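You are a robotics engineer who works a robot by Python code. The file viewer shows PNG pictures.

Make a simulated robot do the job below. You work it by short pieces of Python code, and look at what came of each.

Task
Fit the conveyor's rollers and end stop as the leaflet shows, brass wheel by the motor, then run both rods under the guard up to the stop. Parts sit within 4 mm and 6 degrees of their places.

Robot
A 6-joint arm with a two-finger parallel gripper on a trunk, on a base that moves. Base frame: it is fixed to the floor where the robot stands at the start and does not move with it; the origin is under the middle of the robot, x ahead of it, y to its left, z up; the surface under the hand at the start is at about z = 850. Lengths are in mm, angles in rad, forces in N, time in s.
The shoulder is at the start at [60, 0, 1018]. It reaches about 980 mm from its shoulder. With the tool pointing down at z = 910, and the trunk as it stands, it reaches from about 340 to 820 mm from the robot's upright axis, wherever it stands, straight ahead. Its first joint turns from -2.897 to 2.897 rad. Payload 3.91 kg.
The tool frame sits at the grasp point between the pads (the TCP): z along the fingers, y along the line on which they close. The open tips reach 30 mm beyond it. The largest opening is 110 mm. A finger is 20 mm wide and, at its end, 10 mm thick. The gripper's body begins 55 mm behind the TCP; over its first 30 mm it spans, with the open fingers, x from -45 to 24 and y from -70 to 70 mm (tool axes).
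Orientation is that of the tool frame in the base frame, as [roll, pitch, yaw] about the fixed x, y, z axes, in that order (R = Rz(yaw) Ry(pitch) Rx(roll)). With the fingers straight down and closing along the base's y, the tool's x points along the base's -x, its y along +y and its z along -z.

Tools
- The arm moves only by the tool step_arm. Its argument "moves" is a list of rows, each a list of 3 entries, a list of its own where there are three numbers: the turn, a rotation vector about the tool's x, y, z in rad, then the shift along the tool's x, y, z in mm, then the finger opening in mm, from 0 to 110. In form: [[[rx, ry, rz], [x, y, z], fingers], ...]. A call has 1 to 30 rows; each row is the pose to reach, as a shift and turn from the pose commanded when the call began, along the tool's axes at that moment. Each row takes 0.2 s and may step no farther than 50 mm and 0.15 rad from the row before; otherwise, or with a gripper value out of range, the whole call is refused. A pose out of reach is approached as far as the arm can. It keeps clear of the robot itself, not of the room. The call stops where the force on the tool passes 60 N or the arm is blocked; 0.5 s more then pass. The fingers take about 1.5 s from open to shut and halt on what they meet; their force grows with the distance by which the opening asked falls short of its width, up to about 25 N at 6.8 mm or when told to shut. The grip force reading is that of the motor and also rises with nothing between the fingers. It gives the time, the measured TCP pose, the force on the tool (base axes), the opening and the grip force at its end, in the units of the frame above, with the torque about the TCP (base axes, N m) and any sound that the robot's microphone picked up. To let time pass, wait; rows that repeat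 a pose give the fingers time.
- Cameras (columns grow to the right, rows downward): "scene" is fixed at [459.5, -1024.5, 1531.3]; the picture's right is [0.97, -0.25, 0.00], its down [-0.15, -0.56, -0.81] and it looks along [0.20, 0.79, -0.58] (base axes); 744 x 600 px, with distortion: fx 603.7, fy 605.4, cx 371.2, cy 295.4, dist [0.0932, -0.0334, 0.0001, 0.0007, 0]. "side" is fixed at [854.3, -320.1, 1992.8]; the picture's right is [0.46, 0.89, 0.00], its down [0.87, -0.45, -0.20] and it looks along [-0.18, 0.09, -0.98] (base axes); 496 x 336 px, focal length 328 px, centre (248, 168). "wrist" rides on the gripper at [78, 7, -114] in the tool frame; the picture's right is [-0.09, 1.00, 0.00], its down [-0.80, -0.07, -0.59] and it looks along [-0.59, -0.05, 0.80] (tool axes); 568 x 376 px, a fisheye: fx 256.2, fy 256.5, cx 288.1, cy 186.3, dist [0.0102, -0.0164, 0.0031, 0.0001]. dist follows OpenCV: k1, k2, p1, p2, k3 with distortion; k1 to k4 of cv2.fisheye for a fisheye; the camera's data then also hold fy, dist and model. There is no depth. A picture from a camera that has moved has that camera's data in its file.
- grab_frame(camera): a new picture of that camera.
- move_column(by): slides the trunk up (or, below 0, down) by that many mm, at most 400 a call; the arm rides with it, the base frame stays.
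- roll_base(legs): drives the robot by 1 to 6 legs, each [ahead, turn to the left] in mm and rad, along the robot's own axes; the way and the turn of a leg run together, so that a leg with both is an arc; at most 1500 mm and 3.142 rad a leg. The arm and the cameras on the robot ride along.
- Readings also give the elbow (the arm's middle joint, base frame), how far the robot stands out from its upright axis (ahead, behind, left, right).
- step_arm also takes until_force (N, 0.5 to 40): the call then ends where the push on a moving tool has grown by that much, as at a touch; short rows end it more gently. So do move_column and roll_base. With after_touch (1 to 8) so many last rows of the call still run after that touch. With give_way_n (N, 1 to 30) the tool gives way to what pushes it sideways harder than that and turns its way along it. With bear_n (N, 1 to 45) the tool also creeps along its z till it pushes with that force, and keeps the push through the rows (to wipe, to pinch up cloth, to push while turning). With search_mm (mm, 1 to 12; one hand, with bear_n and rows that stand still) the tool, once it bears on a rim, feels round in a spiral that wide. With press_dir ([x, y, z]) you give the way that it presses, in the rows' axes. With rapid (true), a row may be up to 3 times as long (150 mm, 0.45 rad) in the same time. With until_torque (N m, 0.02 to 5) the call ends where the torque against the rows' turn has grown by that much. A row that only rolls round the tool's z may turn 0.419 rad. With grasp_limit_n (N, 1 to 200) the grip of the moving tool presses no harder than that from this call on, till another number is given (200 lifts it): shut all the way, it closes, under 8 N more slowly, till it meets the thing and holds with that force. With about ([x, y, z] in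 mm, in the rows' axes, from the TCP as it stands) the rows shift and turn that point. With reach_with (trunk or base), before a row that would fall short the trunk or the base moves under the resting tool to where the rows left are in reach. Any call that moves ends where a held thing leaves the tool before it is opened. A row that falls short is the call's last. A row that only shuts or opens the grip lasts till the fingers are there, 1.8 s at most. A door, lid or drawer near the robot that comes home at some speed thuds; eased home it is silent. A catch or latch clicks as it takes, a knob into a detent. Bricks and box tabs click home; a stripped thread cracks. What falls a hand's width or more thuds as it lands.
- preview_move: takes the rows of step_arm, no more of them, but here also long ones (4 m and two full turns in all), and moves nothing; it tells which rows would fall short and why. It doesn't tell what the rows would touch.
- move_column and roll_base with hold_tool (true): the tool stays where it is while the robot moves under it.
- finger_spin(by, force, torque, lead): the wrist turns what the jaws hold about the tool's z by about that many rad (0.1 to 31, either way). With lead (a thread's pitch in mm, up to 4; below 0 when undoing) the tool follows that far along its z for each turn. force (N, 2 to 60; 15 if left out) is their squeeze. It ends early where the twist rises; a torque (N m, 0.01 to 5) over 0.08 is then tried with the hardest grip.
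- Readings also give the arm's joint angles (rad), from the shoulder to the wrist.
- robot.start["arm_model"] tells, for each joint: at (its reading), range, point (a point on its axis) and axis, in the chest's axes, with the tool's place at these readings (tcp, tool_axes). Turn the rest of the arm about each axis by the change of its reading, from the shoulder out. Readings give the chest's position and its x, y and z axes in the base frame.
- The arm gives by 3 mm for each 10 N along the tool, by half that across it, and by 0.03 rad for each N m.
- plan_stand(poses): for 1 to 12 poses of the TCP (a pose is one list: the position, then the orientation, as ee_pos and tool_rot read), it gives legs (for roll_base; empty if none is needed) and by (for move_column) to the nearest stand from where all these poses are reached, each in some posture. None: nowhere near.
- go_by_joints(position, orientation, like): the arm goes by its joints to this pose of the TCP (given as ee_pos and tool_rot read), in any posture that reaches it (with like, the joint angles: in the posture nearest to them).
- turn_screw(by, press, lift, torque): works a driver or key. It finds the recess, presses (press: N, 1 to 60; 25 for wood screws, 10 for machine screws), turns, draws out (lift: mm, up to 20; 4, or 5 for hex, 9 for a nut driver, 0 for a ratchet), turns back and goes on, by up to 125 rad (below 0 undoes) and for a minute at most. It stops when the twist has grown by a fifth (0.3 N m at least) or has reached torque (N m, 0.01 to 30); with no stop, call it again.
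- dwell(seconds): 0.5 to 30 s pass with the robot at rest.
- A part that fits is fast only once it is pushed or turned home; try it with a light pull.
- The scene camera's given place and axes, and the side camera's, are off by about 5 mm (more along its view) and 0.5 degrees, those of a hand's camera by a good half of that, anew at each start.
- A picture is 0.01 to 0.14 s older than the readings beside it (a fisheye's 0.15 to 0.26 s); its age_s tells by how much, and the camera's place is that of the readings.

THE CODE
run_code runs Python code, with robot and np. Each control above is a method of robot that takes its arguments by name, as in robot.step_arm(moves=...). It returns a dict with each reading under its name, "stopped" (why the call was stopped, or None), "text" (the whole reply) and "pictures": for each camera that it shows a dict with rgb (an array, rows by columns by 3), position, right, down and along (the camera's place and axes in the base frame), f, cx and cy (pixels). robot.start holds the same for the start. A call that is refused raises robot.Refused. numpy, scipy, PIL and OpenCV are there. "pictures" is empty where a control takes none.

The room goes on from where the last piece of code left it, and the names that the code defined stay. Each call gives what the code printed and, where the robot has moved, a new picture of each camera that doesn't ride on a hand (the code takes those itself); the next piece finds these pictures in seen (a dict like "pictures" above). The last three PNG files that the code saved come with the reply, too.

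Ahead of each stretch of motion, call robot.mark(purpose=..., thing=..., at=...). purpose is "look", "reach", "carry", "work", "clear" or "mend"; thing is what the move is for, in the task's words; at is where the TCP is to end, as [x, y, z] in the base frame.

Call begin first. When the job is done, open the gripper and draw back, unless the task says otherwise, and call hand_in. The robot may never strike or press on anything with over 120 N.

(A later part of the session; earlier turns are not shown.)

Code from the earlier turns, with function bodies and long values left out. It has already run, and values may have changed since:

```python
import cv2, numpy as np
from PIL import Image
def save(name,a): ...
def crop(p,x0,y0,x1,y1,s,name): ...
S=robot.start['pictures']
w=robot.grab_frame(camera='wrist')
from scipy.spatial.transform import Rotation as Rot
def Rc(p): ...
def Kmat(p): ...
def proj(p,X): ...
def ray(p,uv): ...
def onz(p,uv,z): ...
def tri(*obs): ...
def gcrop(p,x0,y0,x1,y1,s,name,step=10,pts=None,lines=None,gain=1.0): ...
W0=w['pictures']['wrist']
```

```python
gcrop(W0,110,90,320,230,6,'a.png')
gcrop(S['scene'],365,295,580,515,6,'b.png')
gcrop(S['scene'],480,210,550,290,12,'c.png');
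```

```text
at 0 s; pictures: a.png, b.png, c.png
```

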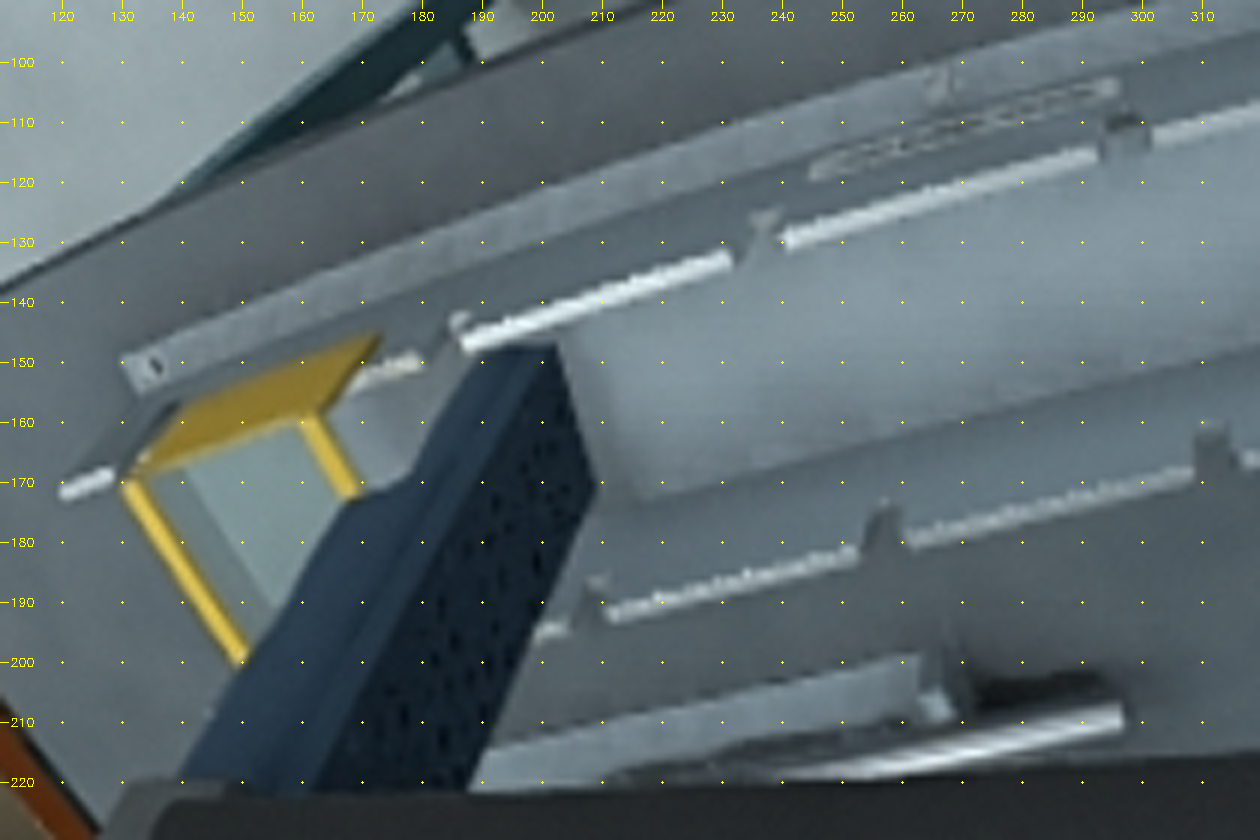

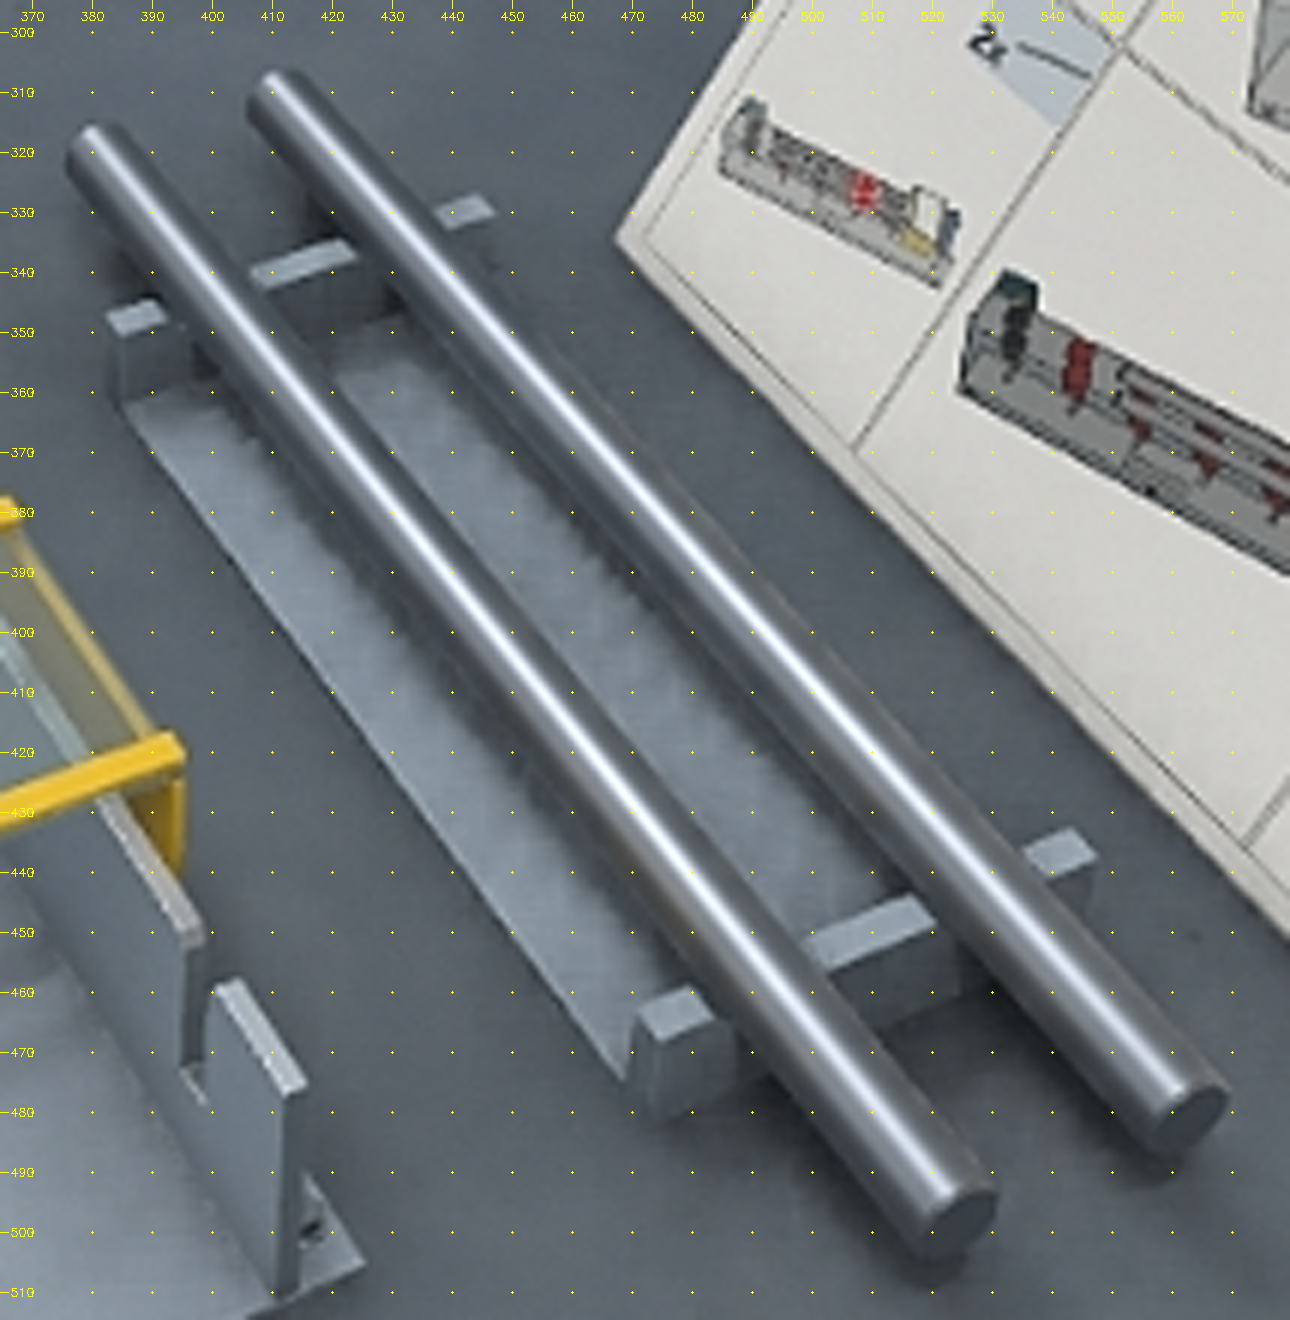

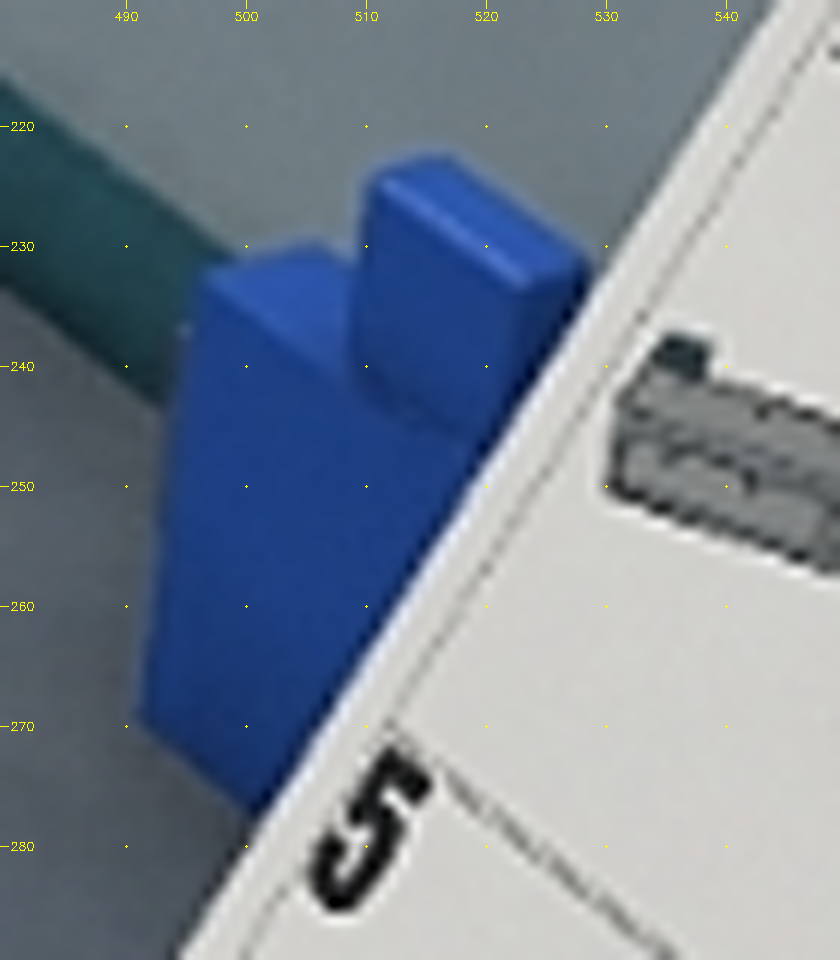

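```python
sc,sd=S['scene'],S['side']
OBS={
'N0':dict(sc=(196.7,240.3),sd=(282.3,65.7),w0=(448.5,83.5)),
'N1':dict(sc=(204.3,255.3),sd=(268.8,75.5),w0=(420.3,87.8)),
'N2':dict(sc=(218.8,285.7),sd=(244.4,93.8),w0=(361,98.8)),
'N3':dict(sc=(236.2,320.3),sd=(219.4,112.2),w0=(297.1,114)),
'N4':dict(sd=(193.9,131),w0=(235.8,131)),
'N5':dict(sd=(167.8,150.5),w0=(183,148.6)),
'NS':dict(sc=(318.3,486.5),sd=(133,176.2)),
'NE':dict(sc=(330.3,511.3),sd=(122.8,183.4),w0=(119.5,171.8)),
'F0':dict(sc=(251.5,228.2),sd=(302.3,88),w0=(448.3,137)),
'F1':dict(sc=(260.3,242.7),sd=(288.6,98.6),w0=(422.5,142.3)),
'F2':dict(sc=(279,270.8),sd=(264.2,117.1)),
'F3':dict(sc=(299.8,302.7),sd=(239.2,136.2),w0=(312.3,167.2)),
'F4':dict(sc=(323.7,339.5),sd=(213.6,155.7),w0=(256.7,180.7)),
'F5':dict(sd=(187.1,175.6),w0=(207.5,193)),
'FS':dict(sc=(399.3,453.5),sd=(152,202.5)),
'FE':dict(sc=(413.7,476),sd=(141.9,209.9)),
'K0n':dict(sc=(327.3,264.3),sd=(292.3,137.2)),
'R1n':dict(sc=(316.6,250),sd=(305.2,127.3),w0=(433,172)),
'R2n':dict(sc=(306,237),sd=(318.1,117.5),w0=(454.2,167)),
'R3n':dict(sc=(296.3,224.6),sd=(330.6,107.4),w0=(473.5,162.3)),
'R4n':dict(sc=(287.2,213),sd=(343,97.7)),
'R1f':dict(sc=(372,236.7),sd=(329,155)),
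'R2f':dict(sc=(360,224.3),sd=(341.8,144.8)),
'R3f':dict(sc=(349,212.6),sd=(354.6,134.6)),
'R4f':dict(sc=(338.6,201.6),sd=(367,124.6)),
'brass':dict(sc=(386.5,250),sd=(317,165.7)),
'rod1a':dict(sc=(380.5,320.5),sd=(248.5,177.7),w0=(296.7,209.2)),
'rod1b':dict(sc=(525.3,498.6),sd=(152,252)),
'rod2a':dict(sc=(410.7,311.3),sd=(259.5,191.5)),
'rod2b':dict(sc=(563.5,481.5),sd=(163,267.3)),
'tab':dict(sc=(519.5,227.8),sd=(319,243.2)),
'stopc1':dict(sc=(496.5,232.3),sd=(327,230.5)),
'stopc2':dict(sc=(505.7,229.7),sd=(331.7,235.7)),
'stopb1':dict(sc=(491,269),sd=(321,230)),
'leafBL':dict(sc=(467,334.5),sd=(255,221.5)),
'leafTL':dict(sc=(563,180),sd=(295,264)),
'leafBR':dict(sc=(661,533.5),sd=(154.5,303)),
'g1':dict(sc=(280.5,406.5),sd=(156.5,151.7),w0=(162,158.5)),
'g2':dict(sc=(366,377.5),sd=(179.7,181.5)),
'tray1':dict(sc=(337,282.5),sd=(285.3,146.2),w0=(368.8,182.3)),
'tray2':dict(sc=(389.7,267.3),sd=(306.5,171.5)),
'tabc':dict(sc=(408,177),sd=(432,161)),
}
CAM=dict(sc=sc,sd=sd,w0=W0)
for k,o in OBS.items():
    print(k,*tri(*[(CAM[c],np.array(uv)) for c,uv in o.items()]))
```

```text
N0 [388.6  60.3 928.5] [array([-0.2, -0.6]), array([ 0.4, -0.1]), array([-1.4, -0.5])]
N1 [399.9   1.6 928. ] [array([-0.7, -0.8]), array([ 0.8, -0.2]), array([-2.3, -0.4])]
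N2 [ 420.7 -104.4  925.3] [array([-0.5, -0.7]), array([ 1.1, -0.2]), array([-2.9, -0.5])]
N3 [ 442.  -211.   923.8] [array([-0.9, -0.5]), array([ 1.5, -0. ]), array([-3.2, -0.4])]
N4 [ 462.  -317.7  923.8] [array([ 1.5, -0.2]), array([-3. , -0.4])]
N5 [ 483.8 -425.7  922.8] [array([1.5, 0.1]), array([-2.5, -0.5])]
NS [ 512.1 -567.7  930.4] [array([-1.4, -0.4]), array([0.1, 0.5])]
NE [ 518.8 -602.1  923.9] [array([-1.9,  2.1]), array([2.1, 0.2]), array([-2.1,  0.8])]
F0 [495.2  81.5 928.6] [array([-0.7, -0.3]), array([ 0.5, -0.1]), array([-1.2,  0.1])]
F1 [506.5  22.7 926.9] [array([-0.6, -0.3]), array([ 0.9, -0.5]), array([-2.2,  0.1])]
F2 [528.6 -88.2 927.6] [array([-0.5, -0.1]), array([0. , 0.3])]
F3 [ 549.2 -189.8  923.6] [array([-1.1,  0. ]), array([ 1.4, -0.2]), array([-2.6,  0.2])]
F4 [ 570.4 -297.   923.6] [array([-0.9,  0.3]), array([ 1.4, -0.1]), array([-2.3,  0.2])]
F5 [ 590.7 -404.7  922.9] [array([ 1.5, -0.1]), array([-2.3, -0.3])]
FS [ 619.1 -547.   931.7] [array([-0.6, -0.1]), array([0. , 0.2])]
FE [ 625.9 -585.   933.5] [array([-0.3, -0.1]), array([0. , 0.1])]
K0n [627.8 -27.5 888.3] [array([-0.8, -0.2]), array([0. , 0.4])]
R1n [611.9  62.3 877.6] [array([-5.6, -3. ]), array([ 6.6, -3.8]), array([-14.7,   1.1])]
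R2n [599.8 118.9 880. ] [array([-5.2, -3.3]), array([ 5.9, -4. ]), array([-13.9,   1. ])]
R3n [587.4 174.3 883.3] [array([-5.2, -3.6]), array([ 5.2, -3.9]), array([-12.8,   0.9])]
R4n [582.4 205.9 888. ] [array([-0.6, -0.1]), array([0. , 0.3])]
R1f [741.5  54.5 888.1] [array([-0.3, -0. ]), array([0. , 0.1])]
R2f [730.  112.8 888.2] [array([-0.,  0.]), array([-0.,  0.])]
R3f [718.8 171.5 888.3] [array([-0.,  0.]), array([-0., -0.])]
R4f [707.4 229.3 888.9] [array([0.1, 0.1]), array([-0. , -0.1])]
brass [756.4  -1.3 886.2] [array([-0.9, -0.2]), array([0. , 0.5])]
rod1a [ 683.5 -225.6  885.4] [array([-0.4,  0.2]), array([ 1. , -0.3]), array([-1.5,  0.1])]
rod1b [ 757.8 -620.7  895.1] [array([-0.9, -0.2]), array([-0. ,  0.3])]
rod2a [ 742.  -217.9  889. ] [array([0.3, 0.1]), array([-0. , -0.2])]
rod2b [ 816.9 -608.8  893.7] [array([-0.2, -0. ]), array([0. , 0.1])]
tab [ 972.1 -141.1  981.7] [array([0.1, 0.1]), array([ 0. , -0.1])]
stopc1 [953.2 -93.5 948.8] [array([0.6, 0.1]), array([-0. , -0.4])]
stopc2 [974.  -88.7 949. ] [array([0.4, 0.1]), array([-0. , -0.2])]
stopb1 [951.4 -92.9 864.7] [array([-0.,  0.]), array([ 0., -0.])]
leafBL [ 824.4 -277.8  867.3] [array([-0.5, -0.1]), array([0. , 0.2])]
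leafTL [ 972.2 -246.2 1122.7] [array([0.2, 0. ]), array([ 0. , -0.2])]
leafBR [ 904.5 -685.6  869.1] [array([-0.6, -0.1]), array([-0. ,  0.2])]
g1 [ 483.5 -456.2  956.7] [array([-1.8,  0.9]), array([1.8, 0.3]), array([-2.4,  0.5])]
g2 [ 605.  -435.2  961.1] [array([-0.4, -0.1]), array([0. , 0.1])]
tray1 [639.9 -55.5 861.2] [array([-1.1, -0.1]), array([0.8, 0. ]), array([-1.4,  0.1])]
tray2 [754.4 -37.9 866.9] [array([-0.3, -0. ]), array([0. , 0.1])]
tabc [924.4 376.6 860.2] [array([0.2, 0.1]), array([-0. , -0.2])]
at 0 s; pictures: none, as the robot has not moved
```

```python
def Rtool(r): return Rot.from_euler('xyz',r['tool_rot']).as_matrix()
st=robot.start
def fingerlines(r):
    R=Rtool(r); P=np.array(r['ee_pos']); h=r['width']/2; L=[]
    for s in (-1,1):
        L.append([P+R@np.array(q) for q in [(-10,s*h,30),(10,s*h,30),(10,s*(h+10),30),(-10,s*(h+10),30),(-10,s*h,30)]])
    return L
print(st['ee_pos'],st['tool_rot'], Rtool(st).T@(W0['position']-st['ee_pos']), Rc(W0)@Rtool(st))
gcrop(sc,100,100,200,215,9,'a.png',lines=fingerlines(st))
gcrop(W0,130,110,460,240,4,'b.png',lines=fingerlines(st),gain=1.6)
# leaflet rectified
src=np.float32([[563,180],[467,334.5],[661,533.5]])
A=np.array([972.2,-246.2,1122.7]);B=np.array([824.4,-277.8,867.3]);C=np.array([904.5,-685.6,869.1])
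uu,vv=np.meshgrid(np.linspace(0,1,1680),np.linspace(0,1,1188))
X=A+uu[...,None]*(C-B)+vv[...,None]*(B-A)
q=proj(sc,X.reshape(-1,3)).reshape(1188,1680,2).astype(np.float32)
fr=np.mean([robot.grab_frame(camera='scene')['pictures']['scene']['rgb'].astype(float) for i in range(6)],0).astype(np.uint8)
save('c.png',cv2.remap(fr,q[...,0],q[...,1],cv2.INTER_LANCZOS4))
```

```text
[372.2, -212.4, 1209.5] [3.141, -0.001, -3.141] [  78.11162108    4.71397866 -114.31917187] [[-8.83896826e-02  9.96048023e-01 -9.80786273e-05]
 [-8.00362981e-01 -7.11219427e-02 -5.95242916e-01]
 [-5.92873160e-01 -5.25271528e-02  8.03576539e-01]]
at 0 s; pictures: a.png, b.png, c.png
```

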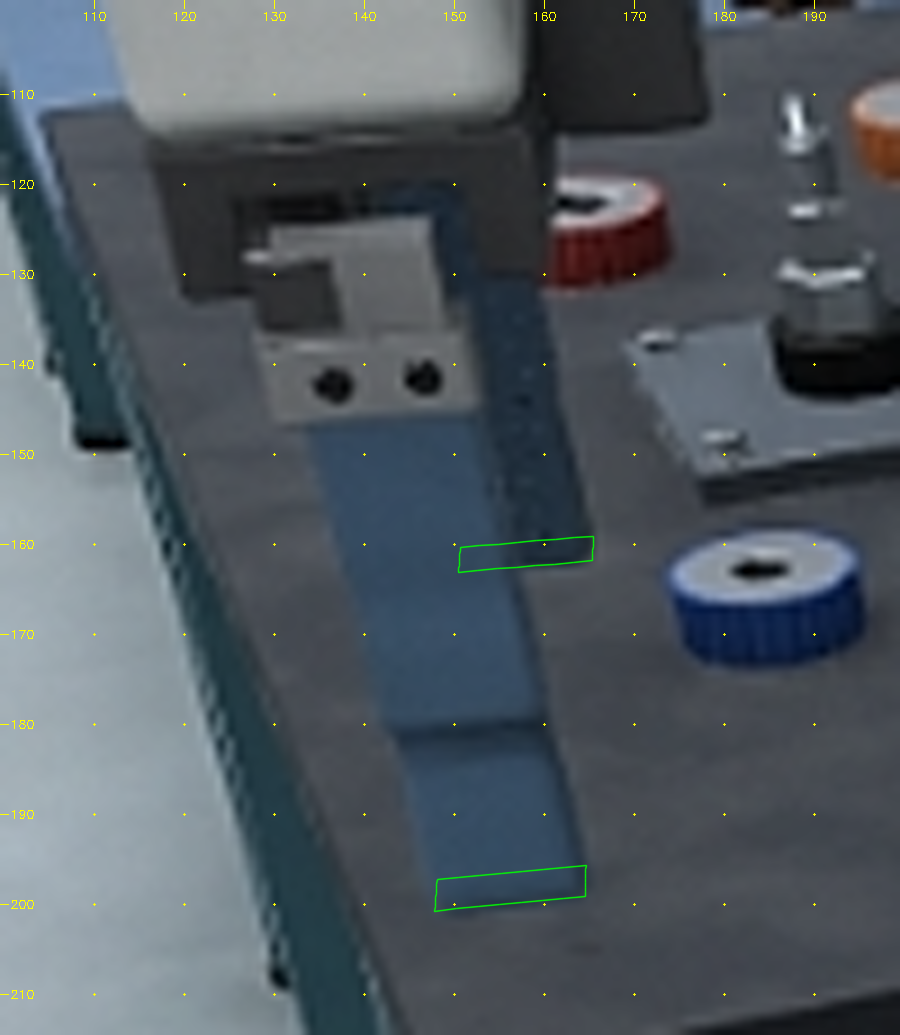

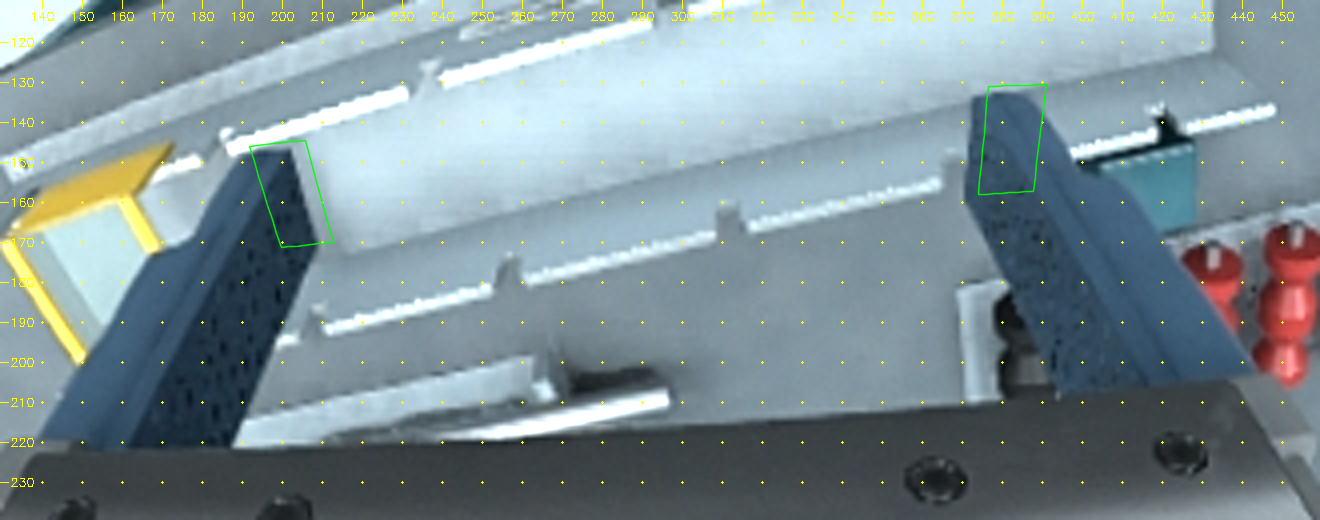

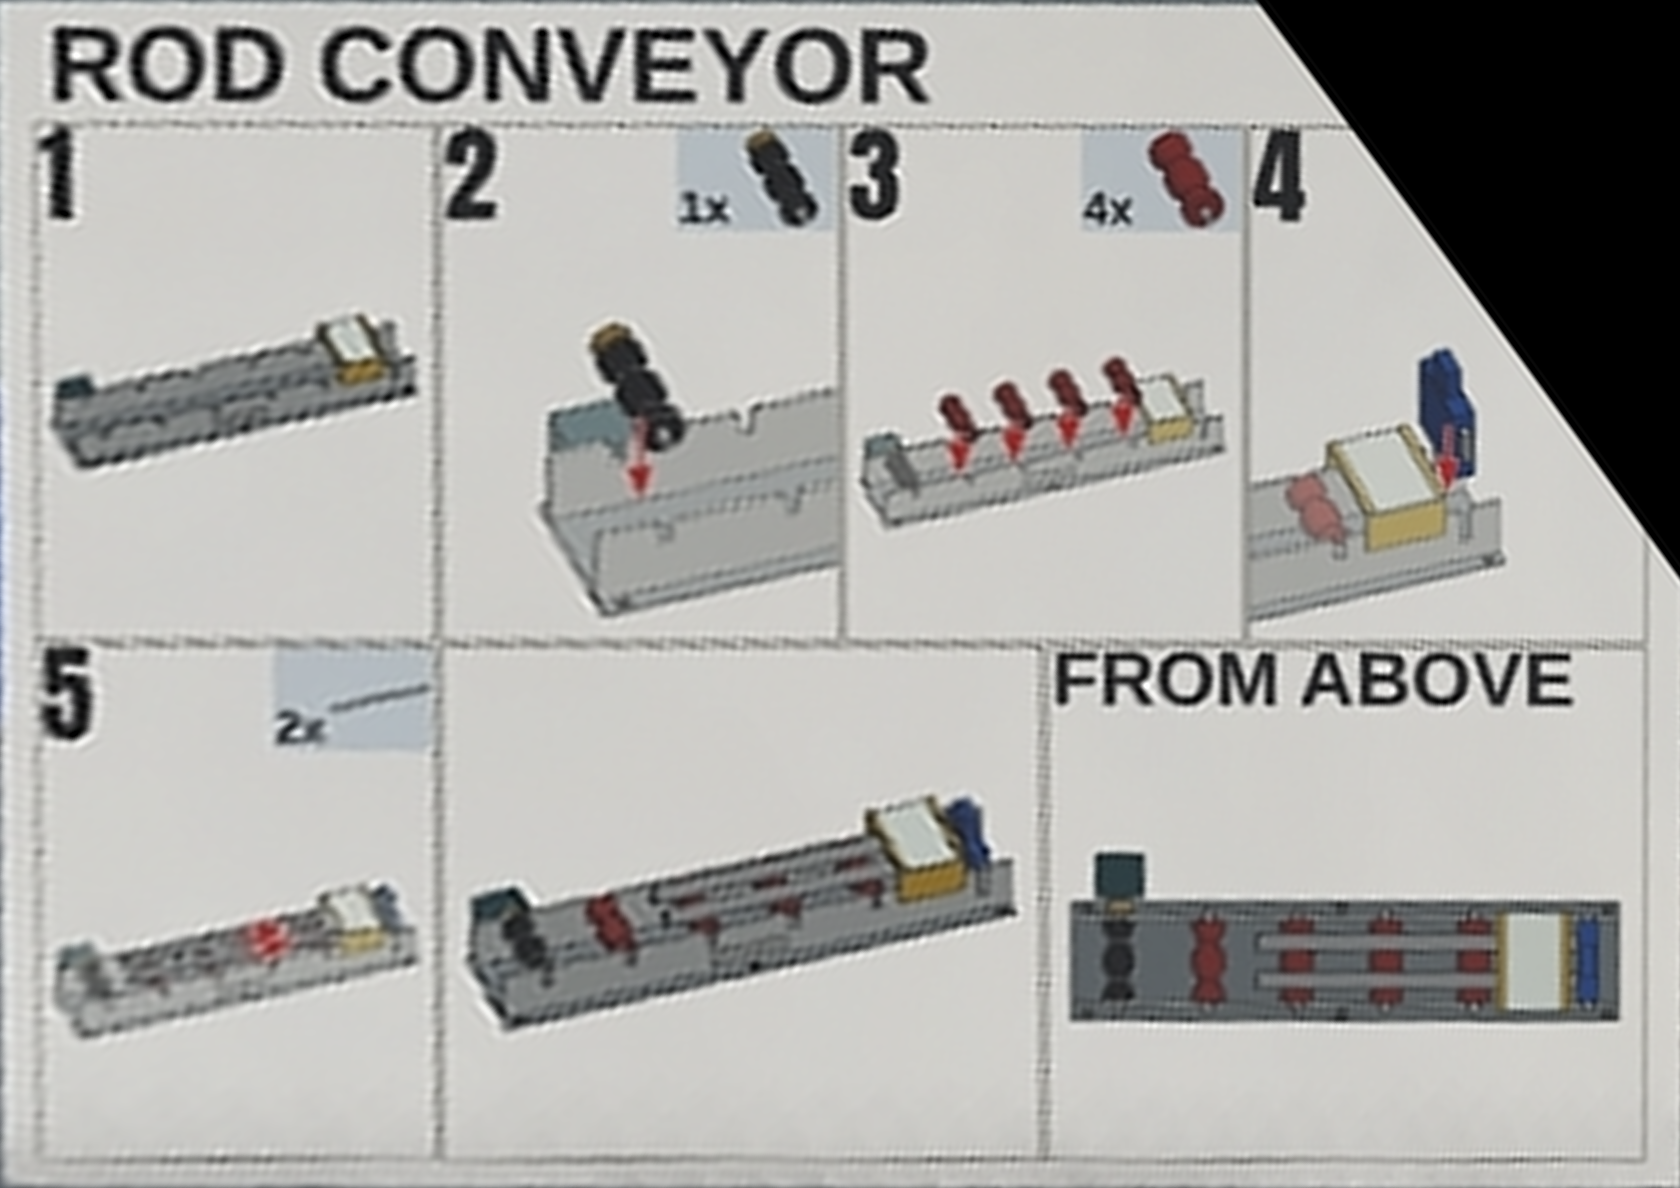

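```python
from scipy.optimize import least_squares
OBS['R1n'].pop('w0'); OBS['R2n']['w0']=(433,172); OBS['R3n']['w0']=(454.2,167); OBS['R4n']['w0']=(473.5,162.3)
R0=Rtool(st); MOUNT_t=R0.T@(W0['position']-st['ee_pos']); MOUNT_R=Rc(W0)@R0
u,s_,vt=np.linalg.svd(MOUNT_R); MOUNT_R=u@vt
POSES={'w0':st}
def mkcam(p,pos,R):
    q=dict(p); q['position']=pos; q['right'],q['down'],q['along']=R; return q
def fixcam(p,d): return mkcam(p,p['position']+Rc(p).T@d[:3],Rot.from_rotvec(d[3:]/1000).as_matrix()@Rc(p))
def toolpose(r,e=np.zeros(6)): return np.array(r['ee_pos'])+e[:3],Rot.from_rotvec(e[3:]/1000).as_matrix()@Rtool(r)
def wcam(p,r,d,e=np.zeros(6)):
    P,R=toolpose(r,e)
    return mkcam(p,P+R@(MOUNT_t+d[:3]),Rot.from_rotvec(d[3:]/1000).as_matrix()@MOUNT_R@R.T)
# points fixed on tool: (camera key, pose key, tool xyz, uv)
TOBS=[('w0','w0',(10,-55,30),(202.3,146.7)),('w0','w0',(-10,-55,30),(209,171)),('w0','w0',(10,55,30),(373,133)),('w0','w0',(-10,55,30),(371,160)),
('sc','w0',(10,-65,30),(147.7,201.3)),('sc','w0',(-10,-65,30),(164.5,200)),('sc','w0',(-10,55,30),(165.3,162.3))]
LEVEL=[['N0','N1','N2','N3','N4','N5','NS','NE','F0','F1','F2','F3','F4','F5','FS','FE'],['K0n','R1n','R2n','R3n','R4n','R1f','R2f','R3f','R4f'],['rod1a','rod1b','rod2a','rod2b']]
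def BA(verbose=True):
    global CAL,PT,CC
    names=list(OBS); pk=list(POSES)
    X0=np.array([tri(*[(CAM[c],np.array(uv)) for c,uv in OBS[k].items()])[0] for k in names])
    def unpack(x):
        E={k:x[18+6*i:24+6*i] for i,k in enumerate(pk)}
        C={'sc':fixcam(sc,x[:6]),'sd':fixcam(sd,x[6:12])}
        for k in pk: C[k]=wcam(CAM[k],POSES[k],x[12:18],E[k])
        return C,E,x[18+6*len(pk):].reshape(-1,3)
    idx={c:[i for i,k in enumerate(names) if c in OBS[k]] for c in CAM}
    uvs={c:np.array([OBS[names[i]][c] for i in idx[c]]) for c in CAM}
    def res(x):
        C,E,X=unpack(x); r=[x[:6]/[4,4,8,6,6,6],x[6:12]/[4,4,8,6,6,6],x[12:18]/[2.5,2.5,3,4,4,4]]
        for k in pk: r.append(E[k]/[.5,.5,.5,1,1,1])
        for c in C:
            if idx[c]: r.append(((proj(C[c],X[idx[c]])-uvs[c])/0.45).ravel())
        for c,k,t,uv in TOBS:
            P,R=toolpose(POSES[k],E[k]); r.append((proj(C[c],P+R@np.array(t))[0]-uv)/0.5)
        for g in LEVEL:
            z=X[[names.index(k) for k in g],2]; r.append((z-z.mean())/0.3)
        return np.concatenate(r)
    x0=np.concatenate([np.zeros(18+6*len(pk)),X0.ravel()])
    o=least_squares(res,x0,loss='soft_l1',f_scale=2)
    CC,E,X=unpack(o.x); CAL=o.x[:18]; PT=dict(zip(names,X))
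    sig=np.sqrt(np.diag(np.linalg.inv(o.jac.T@o.jac)))
    print('cost',o.cost,len(o.fun),len(x0)); print(CAL.reshape(3,6).round(1)); print(sig[:18].reshape(3,6).round(1))
    for k in pk: print(k,E[k].round(1))
    SX=sig[18+6*len(pk):].reshape(-1,3)
    if verbose:
        for i,k in enumerate(names): print(k,X[i].round(1),SX[i].round(1),' '.join('%s:%.1f'%(c,np.linalg.norm(proj(CC[c],X[i])[0]-uv)) for c,uv in OBS[k].items()))
np.set_printoptions(suppress=True,linewidth=160)
BA()
```

```text
cost 25.695741587342965 265 150
[[-3.3 -0.6  4.6  0.  -1.6 -3.8]
 [ 4.1 -2.   3.1  0.6 -7.9  0.7]
 [ 0.5  1.9  0.6 -1.4 -3.8  2.2]]
[[2.2 1.4 4.1 1.8 2.3 2.6]
 [3.7 3.  4.2 2.8 3.4 2.4]
 [0.5 0.5 0.5 2.9 2.8 2. ]]
w0 [ 0.  -0.1  0.   0.1  0.1  0.1]
N0 [388.9  73.2 919.9] [1.3 2.2 1.8] sc:0.7 sd:0.2 w0:0.4
N1 [400.7  13.5 919.9] [1.2 1.9 1.8] sc:0.4 sd:0.2 w0:0.1
N2 [421.5 -95.2 919.8] [1.1 1.4 1.8] sc:0.4 sd:0.4 w0:0.2
N3 [ 443.  -203.1  919.8] [1.1 1.2 1.8] sc:0.5 sd:0.2 w0:0.3
N4 [ 464.1 -310.2  919.8] [1.3 1.2 1.8] sd:0.1 w0:0.0
N5 [ 486.  -418.   919.8] [1.4 1.5 1.8] sd:0.2 w0:0.1
NS [ 512.5 -557.   919.8] [1.5 1.8 1.8] sc:0.1 sd:0.3
NE [ 519.6 -593.9  919.8] [1.5 1.9 1.8] sc:0.1 sd:0.4 w0:0.2
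F0 [497.2  94.9 919.9] [1.5 2.4 1.8] sc:0.7 sd:0.1 w0:0.4
F1 [508.2  34.6 919.8] [1.4 2.  1.8] sc:0.2 sd:0.5 w0:0.2
F2 [530.  -74.7 919.8] [1.5 1.9 1.8] sc:0.1 sd:0.1
F3 [ 550.7 -181.8  919.7] [1.4 1.3 1.8] sc:0.4 sd:0.2 w0:0.4
F4 [ 571.5 -289.4  919.8] [1.5 1.3 1.8] sc:0.2 sd:0.3 w0:0.1
F5 [ 592.9 -396.9  919.8] [1.8 1.5 1.8] sd:0.0 w0:0.0
FS [ 620.6 -535.4  919.9] [1.8 1.9 1.8] sc:0.1 sd:0.2
FE [ 627.5 -572.7  919.9] [1.9 2.  1.8] sc:0.3 sd:0.7
K0n [630.6 -13.2 879.6] [1.9 2.3 2.4] sc:0.2 sd:0.4
R1n [619.9  45.6 879.6] [1.9 2.5 2.4] sc:0.2 sd:0.4
R2n [608.  104.7 879.5] [1.9 2.6 2.4] sc:0.2 sd:0.1 w0:0.2
R3n [596.6 163.8 879.6] [1.9 2.9 2.4] sc:0.2 sd:0.4 w0:0.1
R4n [585.4 222.7 879.6] [2.  3.2 2.4] sc:0.1 sd:0.4 w0:0.2
R1f [745.1  69.4 879.6] [2.5 2.7 2.4] sc:0.1 sd:0.1
R2f [733.4 128.5 879.6] [2.5 2.9 2.4] sc:0.0 sd:0.1
R3f [722.3 188.  879.6] [2.5 3.1 2.4] sc:0.0 sd:0.0
R4f [710.9 247.  879.6] [2.5 3.4 2.5] sc:0.2 sd:0.1
brass [760.7  13.2 876.9] [2.5 2.8 2.9] sc:0.4 sd:0.7
rod1a [ 685.1 -217.6  880.7] [2.  1.5 2.2] sc:0.4 sd:0.6 w0:0.3
rod1b [ 761.9 -610.   880.8] [2.5 2.3 2.2] sc:0.2 sd:0.6
rod2a [ 744.2 -205.5  880.7] [2.3 1.9 2.2] sc:0.4 sd:0.6
rod2b [ 820.7 -598.4  880.8] [2.8 2.3 2.2] sc:0.1 sd:0.1
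tab [ 977.1 -128.4  973.1] [3.3 2.3 2.6] sc:0.0 sd:0.0
stopc1 [957.9 -79.7 939.8] [3.3 2.5 2.8] sc:0.3 sd:0.5
stopc2 [979.2 -75.1 939.9] [3.4 2.5 2.8] sc:0.1 sd:0.2
stopb1 [956.9 -78.7 854.3] [3.4 2.6 3.2] sc:0.0 sd:0.0
leafBL [ 828.5 -265.1  856.6] [2.7 2.1 2.8] sc:0.1 sd:0.2
leafTL [ 976.5 -235.5 1116. ] [3.1 2.1 2. ] sc:0.0 sd:0.0
leafBR [ 909.8 -676.8  855.3] [3.4 2.8 2.8] sc:0.2 sd:0.6
g1 [ 484.5 -448.8  953.3] [1.2 1.4 1.7] sc:0.1 sd:0.1 w0:0.1
g2 [ 606.2 -423.3  951.4] [1.6 1.9 2.1] sc:0.1 sd:0.3
tray1 [642.7 -45.5 854.6] [2.  2.  2.6] sc:0.1 sd:0.4 w0:0.2
tray2 [758.  -23.2 857.3] [2.5 2.7 3. ] sc:0.1 sd:0.1
tabc [930.7 396.4 850.2] [3.7 5.2 4.1] sc:0.0 sd:0.0
at 0 s; pictures: none, as the robot has not moved
```

```python
def onplane(p,uv,P0,n):
    d=ray(p,uv); return p['position']+d*((np.array(P0)-p['position'])@n)/(d@n)
P,R=toolpose(st)
for uv in [(188,148),(183,159),(178,171),(167,174),(160,185),(150,202),(140,218),(386,134),(400,152),(409,154),(420,168),(443,202)]:
    X=onplane(CC['w0'],uv,P+R@[10,0,0],R[:,0]); print(uv,(R.T@(X-P)).round(1))
for n,uv in dict(leg1=(233,482),leg2=(216,447),leg3=(178,324),leg4=(171,303)).items(): print(n,onz(CC['sc'],uv,0).round())
for n,uv in dict(leg1=(194,83),leg3=(376,33),leg4=(402,29)).items(): print(n,onz(CC['w0'],uv,0).round())
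for n,uv in dict(c1=(73.5,207.7),c2=(313,32),c3=(432,161)).items(): print(n,onz(CC['sd'],uv,850).round())
def Rdown(deg): return Rot.from_euler('z',deg,degrees=True).as_matrix()@np.diag([-1.,1,-1])
def eul(R): return list(Rot.from_matrix(R).as_euler('xyz'))
for a in (100,-80):
    print(robot.plan_stand(poses=[[977,-128,980]+eul(Rdown(a)),[977,-128,1080]+eul(Rdown(a))])['text'])
gcrop(sc,0,180,300,600,3,'a.png',step=20,gain=1.3)
gcrop(sd,150,0,300,120,8,'b.png',gain=1.3);
```

```text
(188, 148) [ 10.  -65.4  29.7]
(183, 159) [ 10.  -63.6  15.1]
(178, 171) [ 10.  -61.8   1.4]
(167, 174) [ 10.  -68.4  -0.7]
(160, 185) [ 10.  -68.4 -11.3]
(150, 202) [ 10.  -68.1 -25.6]
(140, 218) [ 10.  -68.6 -37.4]
(386, 134) [10.  63.  27.8]
(400, 152) [10.  63.5  4.3]
(409, 154) [10.  68.   1.7]
(420, 168) [ 10.   68.4 -12.7]
(443, 202) [ 10.   68.1 -39.7]
leg1 [351. 225.   0.]
leg2 [308. 375.  -0.]
leg3 [ 192. 1063.    0.]
leg4 [ 164. 1219.    0.]
leg1 [ 539. -729.   -0.]
leg3 [352. 235.   0.]
leg4 [320. 380.   0.]
c1 [ 497. -797.  850.]
c2 [289. 273. 850.]
c3 [931. 396. 850.]
legs: [[0.0, -0.541], [437.3, 0.0], [0.0, 0.541]]
by: -200.0
legs: [[0.0, -0.541], [437.3, 0.0], [0.0, 0.541]]
by: -200.0
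at 0 s; pictures: scene, side, a.png, b.png
```

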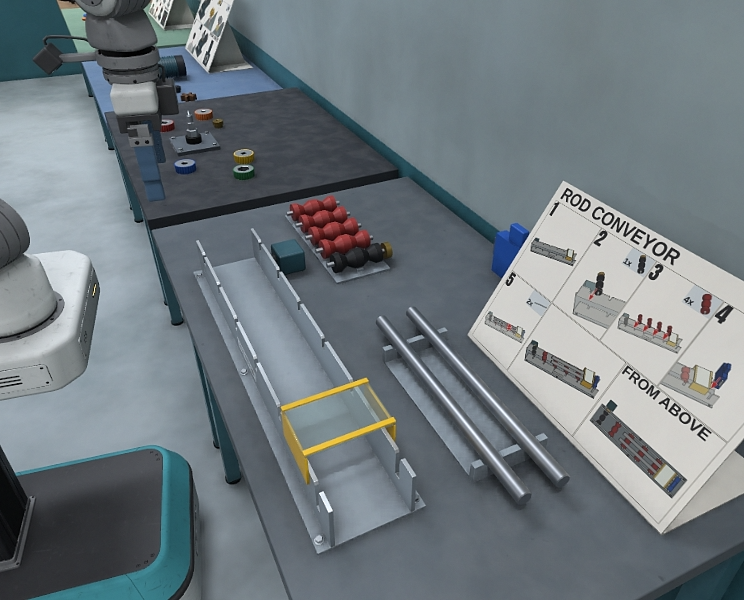

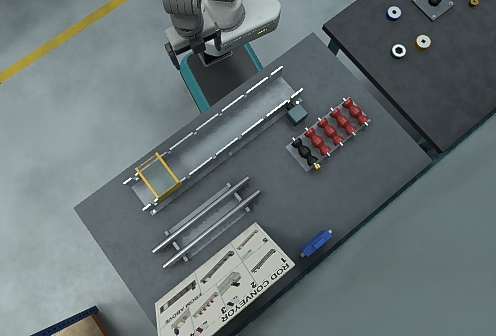

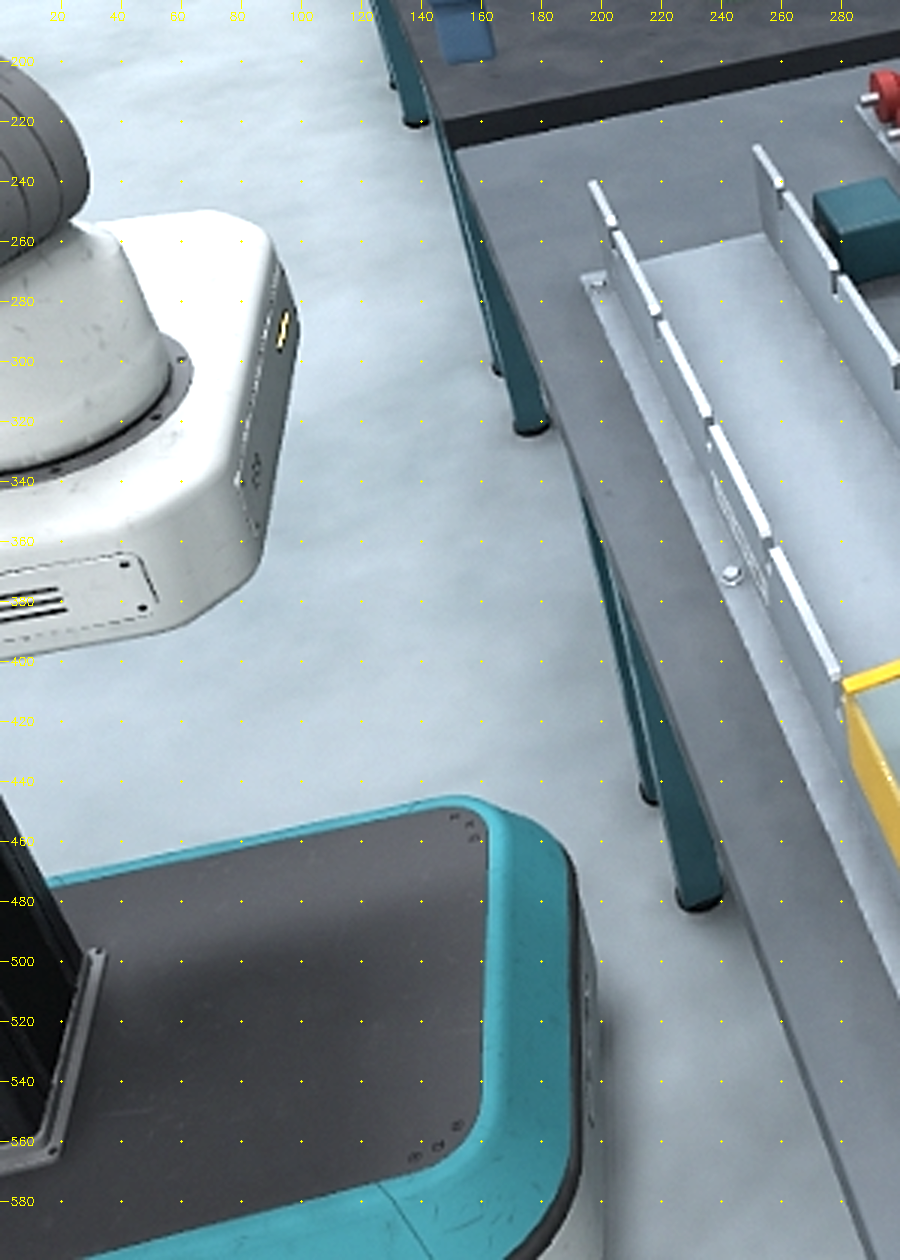

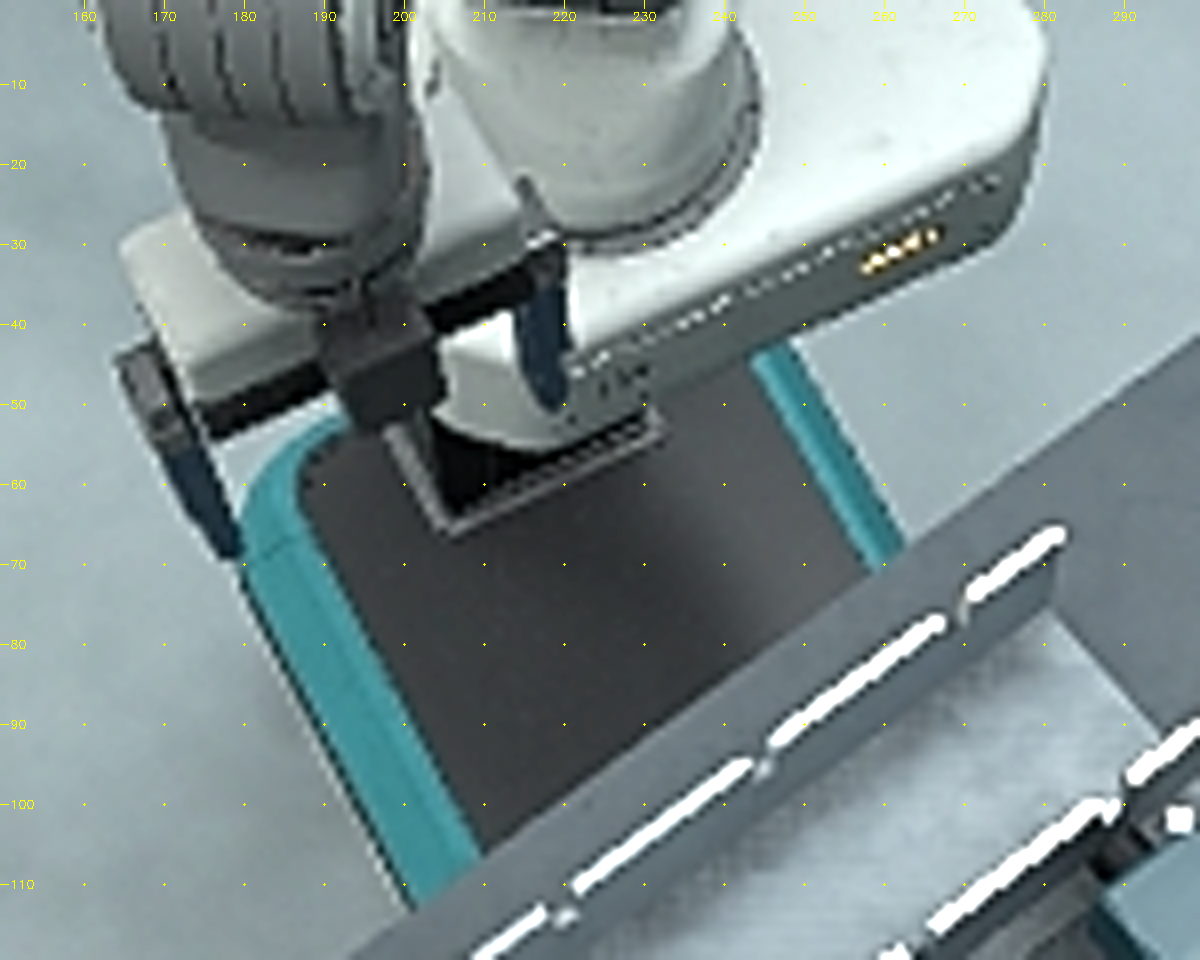

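```python
from scipy.spatial.transform import Slerp
CMD=dict(P=np.array([372.5,-212.8,1209.3]),R=np.diag([-1.,1,-1]),w=110.)
LAST=st
def plan(wps,v=200,blend=40,vrot=0.6,acc=500):
    # wps: list of (P,R,w); None keeps the one before
    Ps=[CMD['P']];Rs=[CMD['R']];Ws=[CMD['w']]
    for P,R,w in wps:
        Ps.append(Ps[-1] if P is None else np.array(P,float)); Rs.append(Rs[-1] if R is None else R); Ws.append(Ws[-1] if w is None else w)
    n=len(Ps)-1; L=[np.linalg.norm(Ps[i+1]-Ps[i]) for i in range(n)]
    bl=blend if np.ndim(blend) else [blend]*(n-1)
    U=np.linspace(0,n,400*n+1); X=np.stack([np.interp(U,range(n+1),np.array(Ps)[:,k]) for k in range(3)],1)
    for i in range(1,n):
        if min(L[i-1],L[i])<1e-6: continue
        a=min(bl[i-1]/L[i-1],0.5);b=min(bl[i-1]/L[i],0.5)
        if a<=0: continue
        A=Ps[i]+(Ps[i-1]-Ps[i])*a;B=Ps[i]+(Ps[i+1]-Ps[i])*b
        m=(U>i-a)&(U<i+b); t=np.where(U[m]<i,(U[m]-(i-a))/a/2,0.5+(U[m]-i)/b/2)[:,None]
        X[m]=(1-t)**2*A+2*t*(1-t)*Ps[i]+t*t*B
    sl=Slerp(range(n+1),Rot.from_matrix(np.array(Rs))); RR=sl(U)
    ds=np.maximum(np.linalg.norm(np.diff(X,axis=0),axis=1),(RR[:-1].inv()*RR[1:]).magnitude()*v/vrot)+1e-9
    s=np.concatenate([[0],np.cumsum(ds)]); T=s[-1]
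    vv=min(v,np.sqrt(T*acc)); ta=vv/acc; tt=T/vv+ta; N=max(1,int(np.ceil(tt/0.2)))
    t=np.arange(1,N+1)/N*tt
    sq=np.where(t<ta,.5*acc*t*t,np.where(t>tt-ta,T-.5*acc*(tt-t)**2,.5*acc*ta*ta+vv*(t-ta)))
    uq=np.clip(np.interp(sq,s,U),0,n); uq[-1]=n
    return [(np.array([np.interp(u,U,X[:,k]) for k in range(3)]),sl(u).as_matrix(),float(np.interp(u,range(n+1),Ws))) for u in uq]
def torows(poses):
    return [[list(map(float,Rot.from_matrix(CMD['R'].T@R).as_rotvec())),list(map(float,CMD['R'].T@(P-CMD['P']))),float(w)] for P,R,w in poses]
def show(r):
    print({k:r.get(k) for k in ('stopped','clock','ee_pos','tool_rot','force','ft_torque','width','grasp_force','joint angles')})
    known=('clock','ee_pos','tool_rot','force','ft_torque','width','grasp_force','joint angles','elbow','trunk travel','robot x','stands out','chest')
    for l in r['text'].split('\n'):
        if not l.startswith(known) or 'mean' in l: print('  >',l)
def run(poses,**kw):
    global LAST
    for i in range(0,len(poses),30):
        ch=poses[i:i+30]
        r=robot.step_arm(moves=torows(ch),**kw); LAST=r
        if r['stopped']:
            CMD['P'],CMD['R']=toolpose(r); CMD['w']=ch[-1][2]; show(r); return r
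        CMD['P'],CMD['R'],CMD['w']=ch[-1]
    show(r); print('  off',(np.array(r['ee_pos'])-CMD['P']).round(1),Rot.from_matrix(Rtool(r)@CMD['R'].T).as_rotvec().round(4))
    return r
def go(wps,v=200,blend=40,vrot=0.6,acc=500,**kw): return run(plan(wps,v,blend,vrot,acc),**kw)
def prev(wps,**kw):
    p=plan(wps,**kw); p=p[::-1][::int(np.ceil(len(p)/30))][::-1]
    print(len(p),robot.preview_move(moves=torows(p))['text'])
WP={}
def snap(key):
    p=robot.grab_frame(camera='wrist')['pictures']['wrist']; WP[key]=(p,LAST)
    return wcam(p,LAST,CAL[12:18])
def usepic(key): CAM[key],POSES[key]=WP[key]
def wc(key): return wcam(*WP[key],CAL[12:18])
RT=Rdown(10.9)
tgt=[693.8,-1.5,965]
prev([([690,-4,1060],RT,54),(tgt,RT,54)],blend=90)
robot.mark(purpose='reach',thing='black drive roller with the brass wheel',at=[693.8,-1.5,900])
r=go([([690,-4,1060],RT,54),(tgt,RT,54)],blend=90)
c=snap('w1')
print(Rtool(r).T@(WP['w1'][0]['position']-r['ee_pos']))
gcrop(c,130,0,568,240,3,'a.png',step=20,pts=[PT[k] for k in PT if k[0] in 'RKbt'],gain=1.3);
```

```text
15 every row is in reach
{'stopped': None, 'clock': 3.6, 'ee_pos': [693.7, -2.1, 964.6], 'tool_rot': [3.138, -0.002, -2.952], 'force': [-0.5, 0.0, 0.3], 'ft_torque': [0.0, -0.04, 0.02], 'width': 54.1, 'grasp_force': 0.1, 'joint angles': [0.002, 0.695, 0.0, 1.339, 0.002, 1.11, -0.192]}
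  > joints allow a turn about the tool's z of: [3.142, -2.793]
  off [-0.1 -0.6 -0.4] [ 0.0032  0.0026 -0.0007]
[  80.37898077    7.23904293 -114.61420378]
at 4 s; pictures: scene, side, a.png
```

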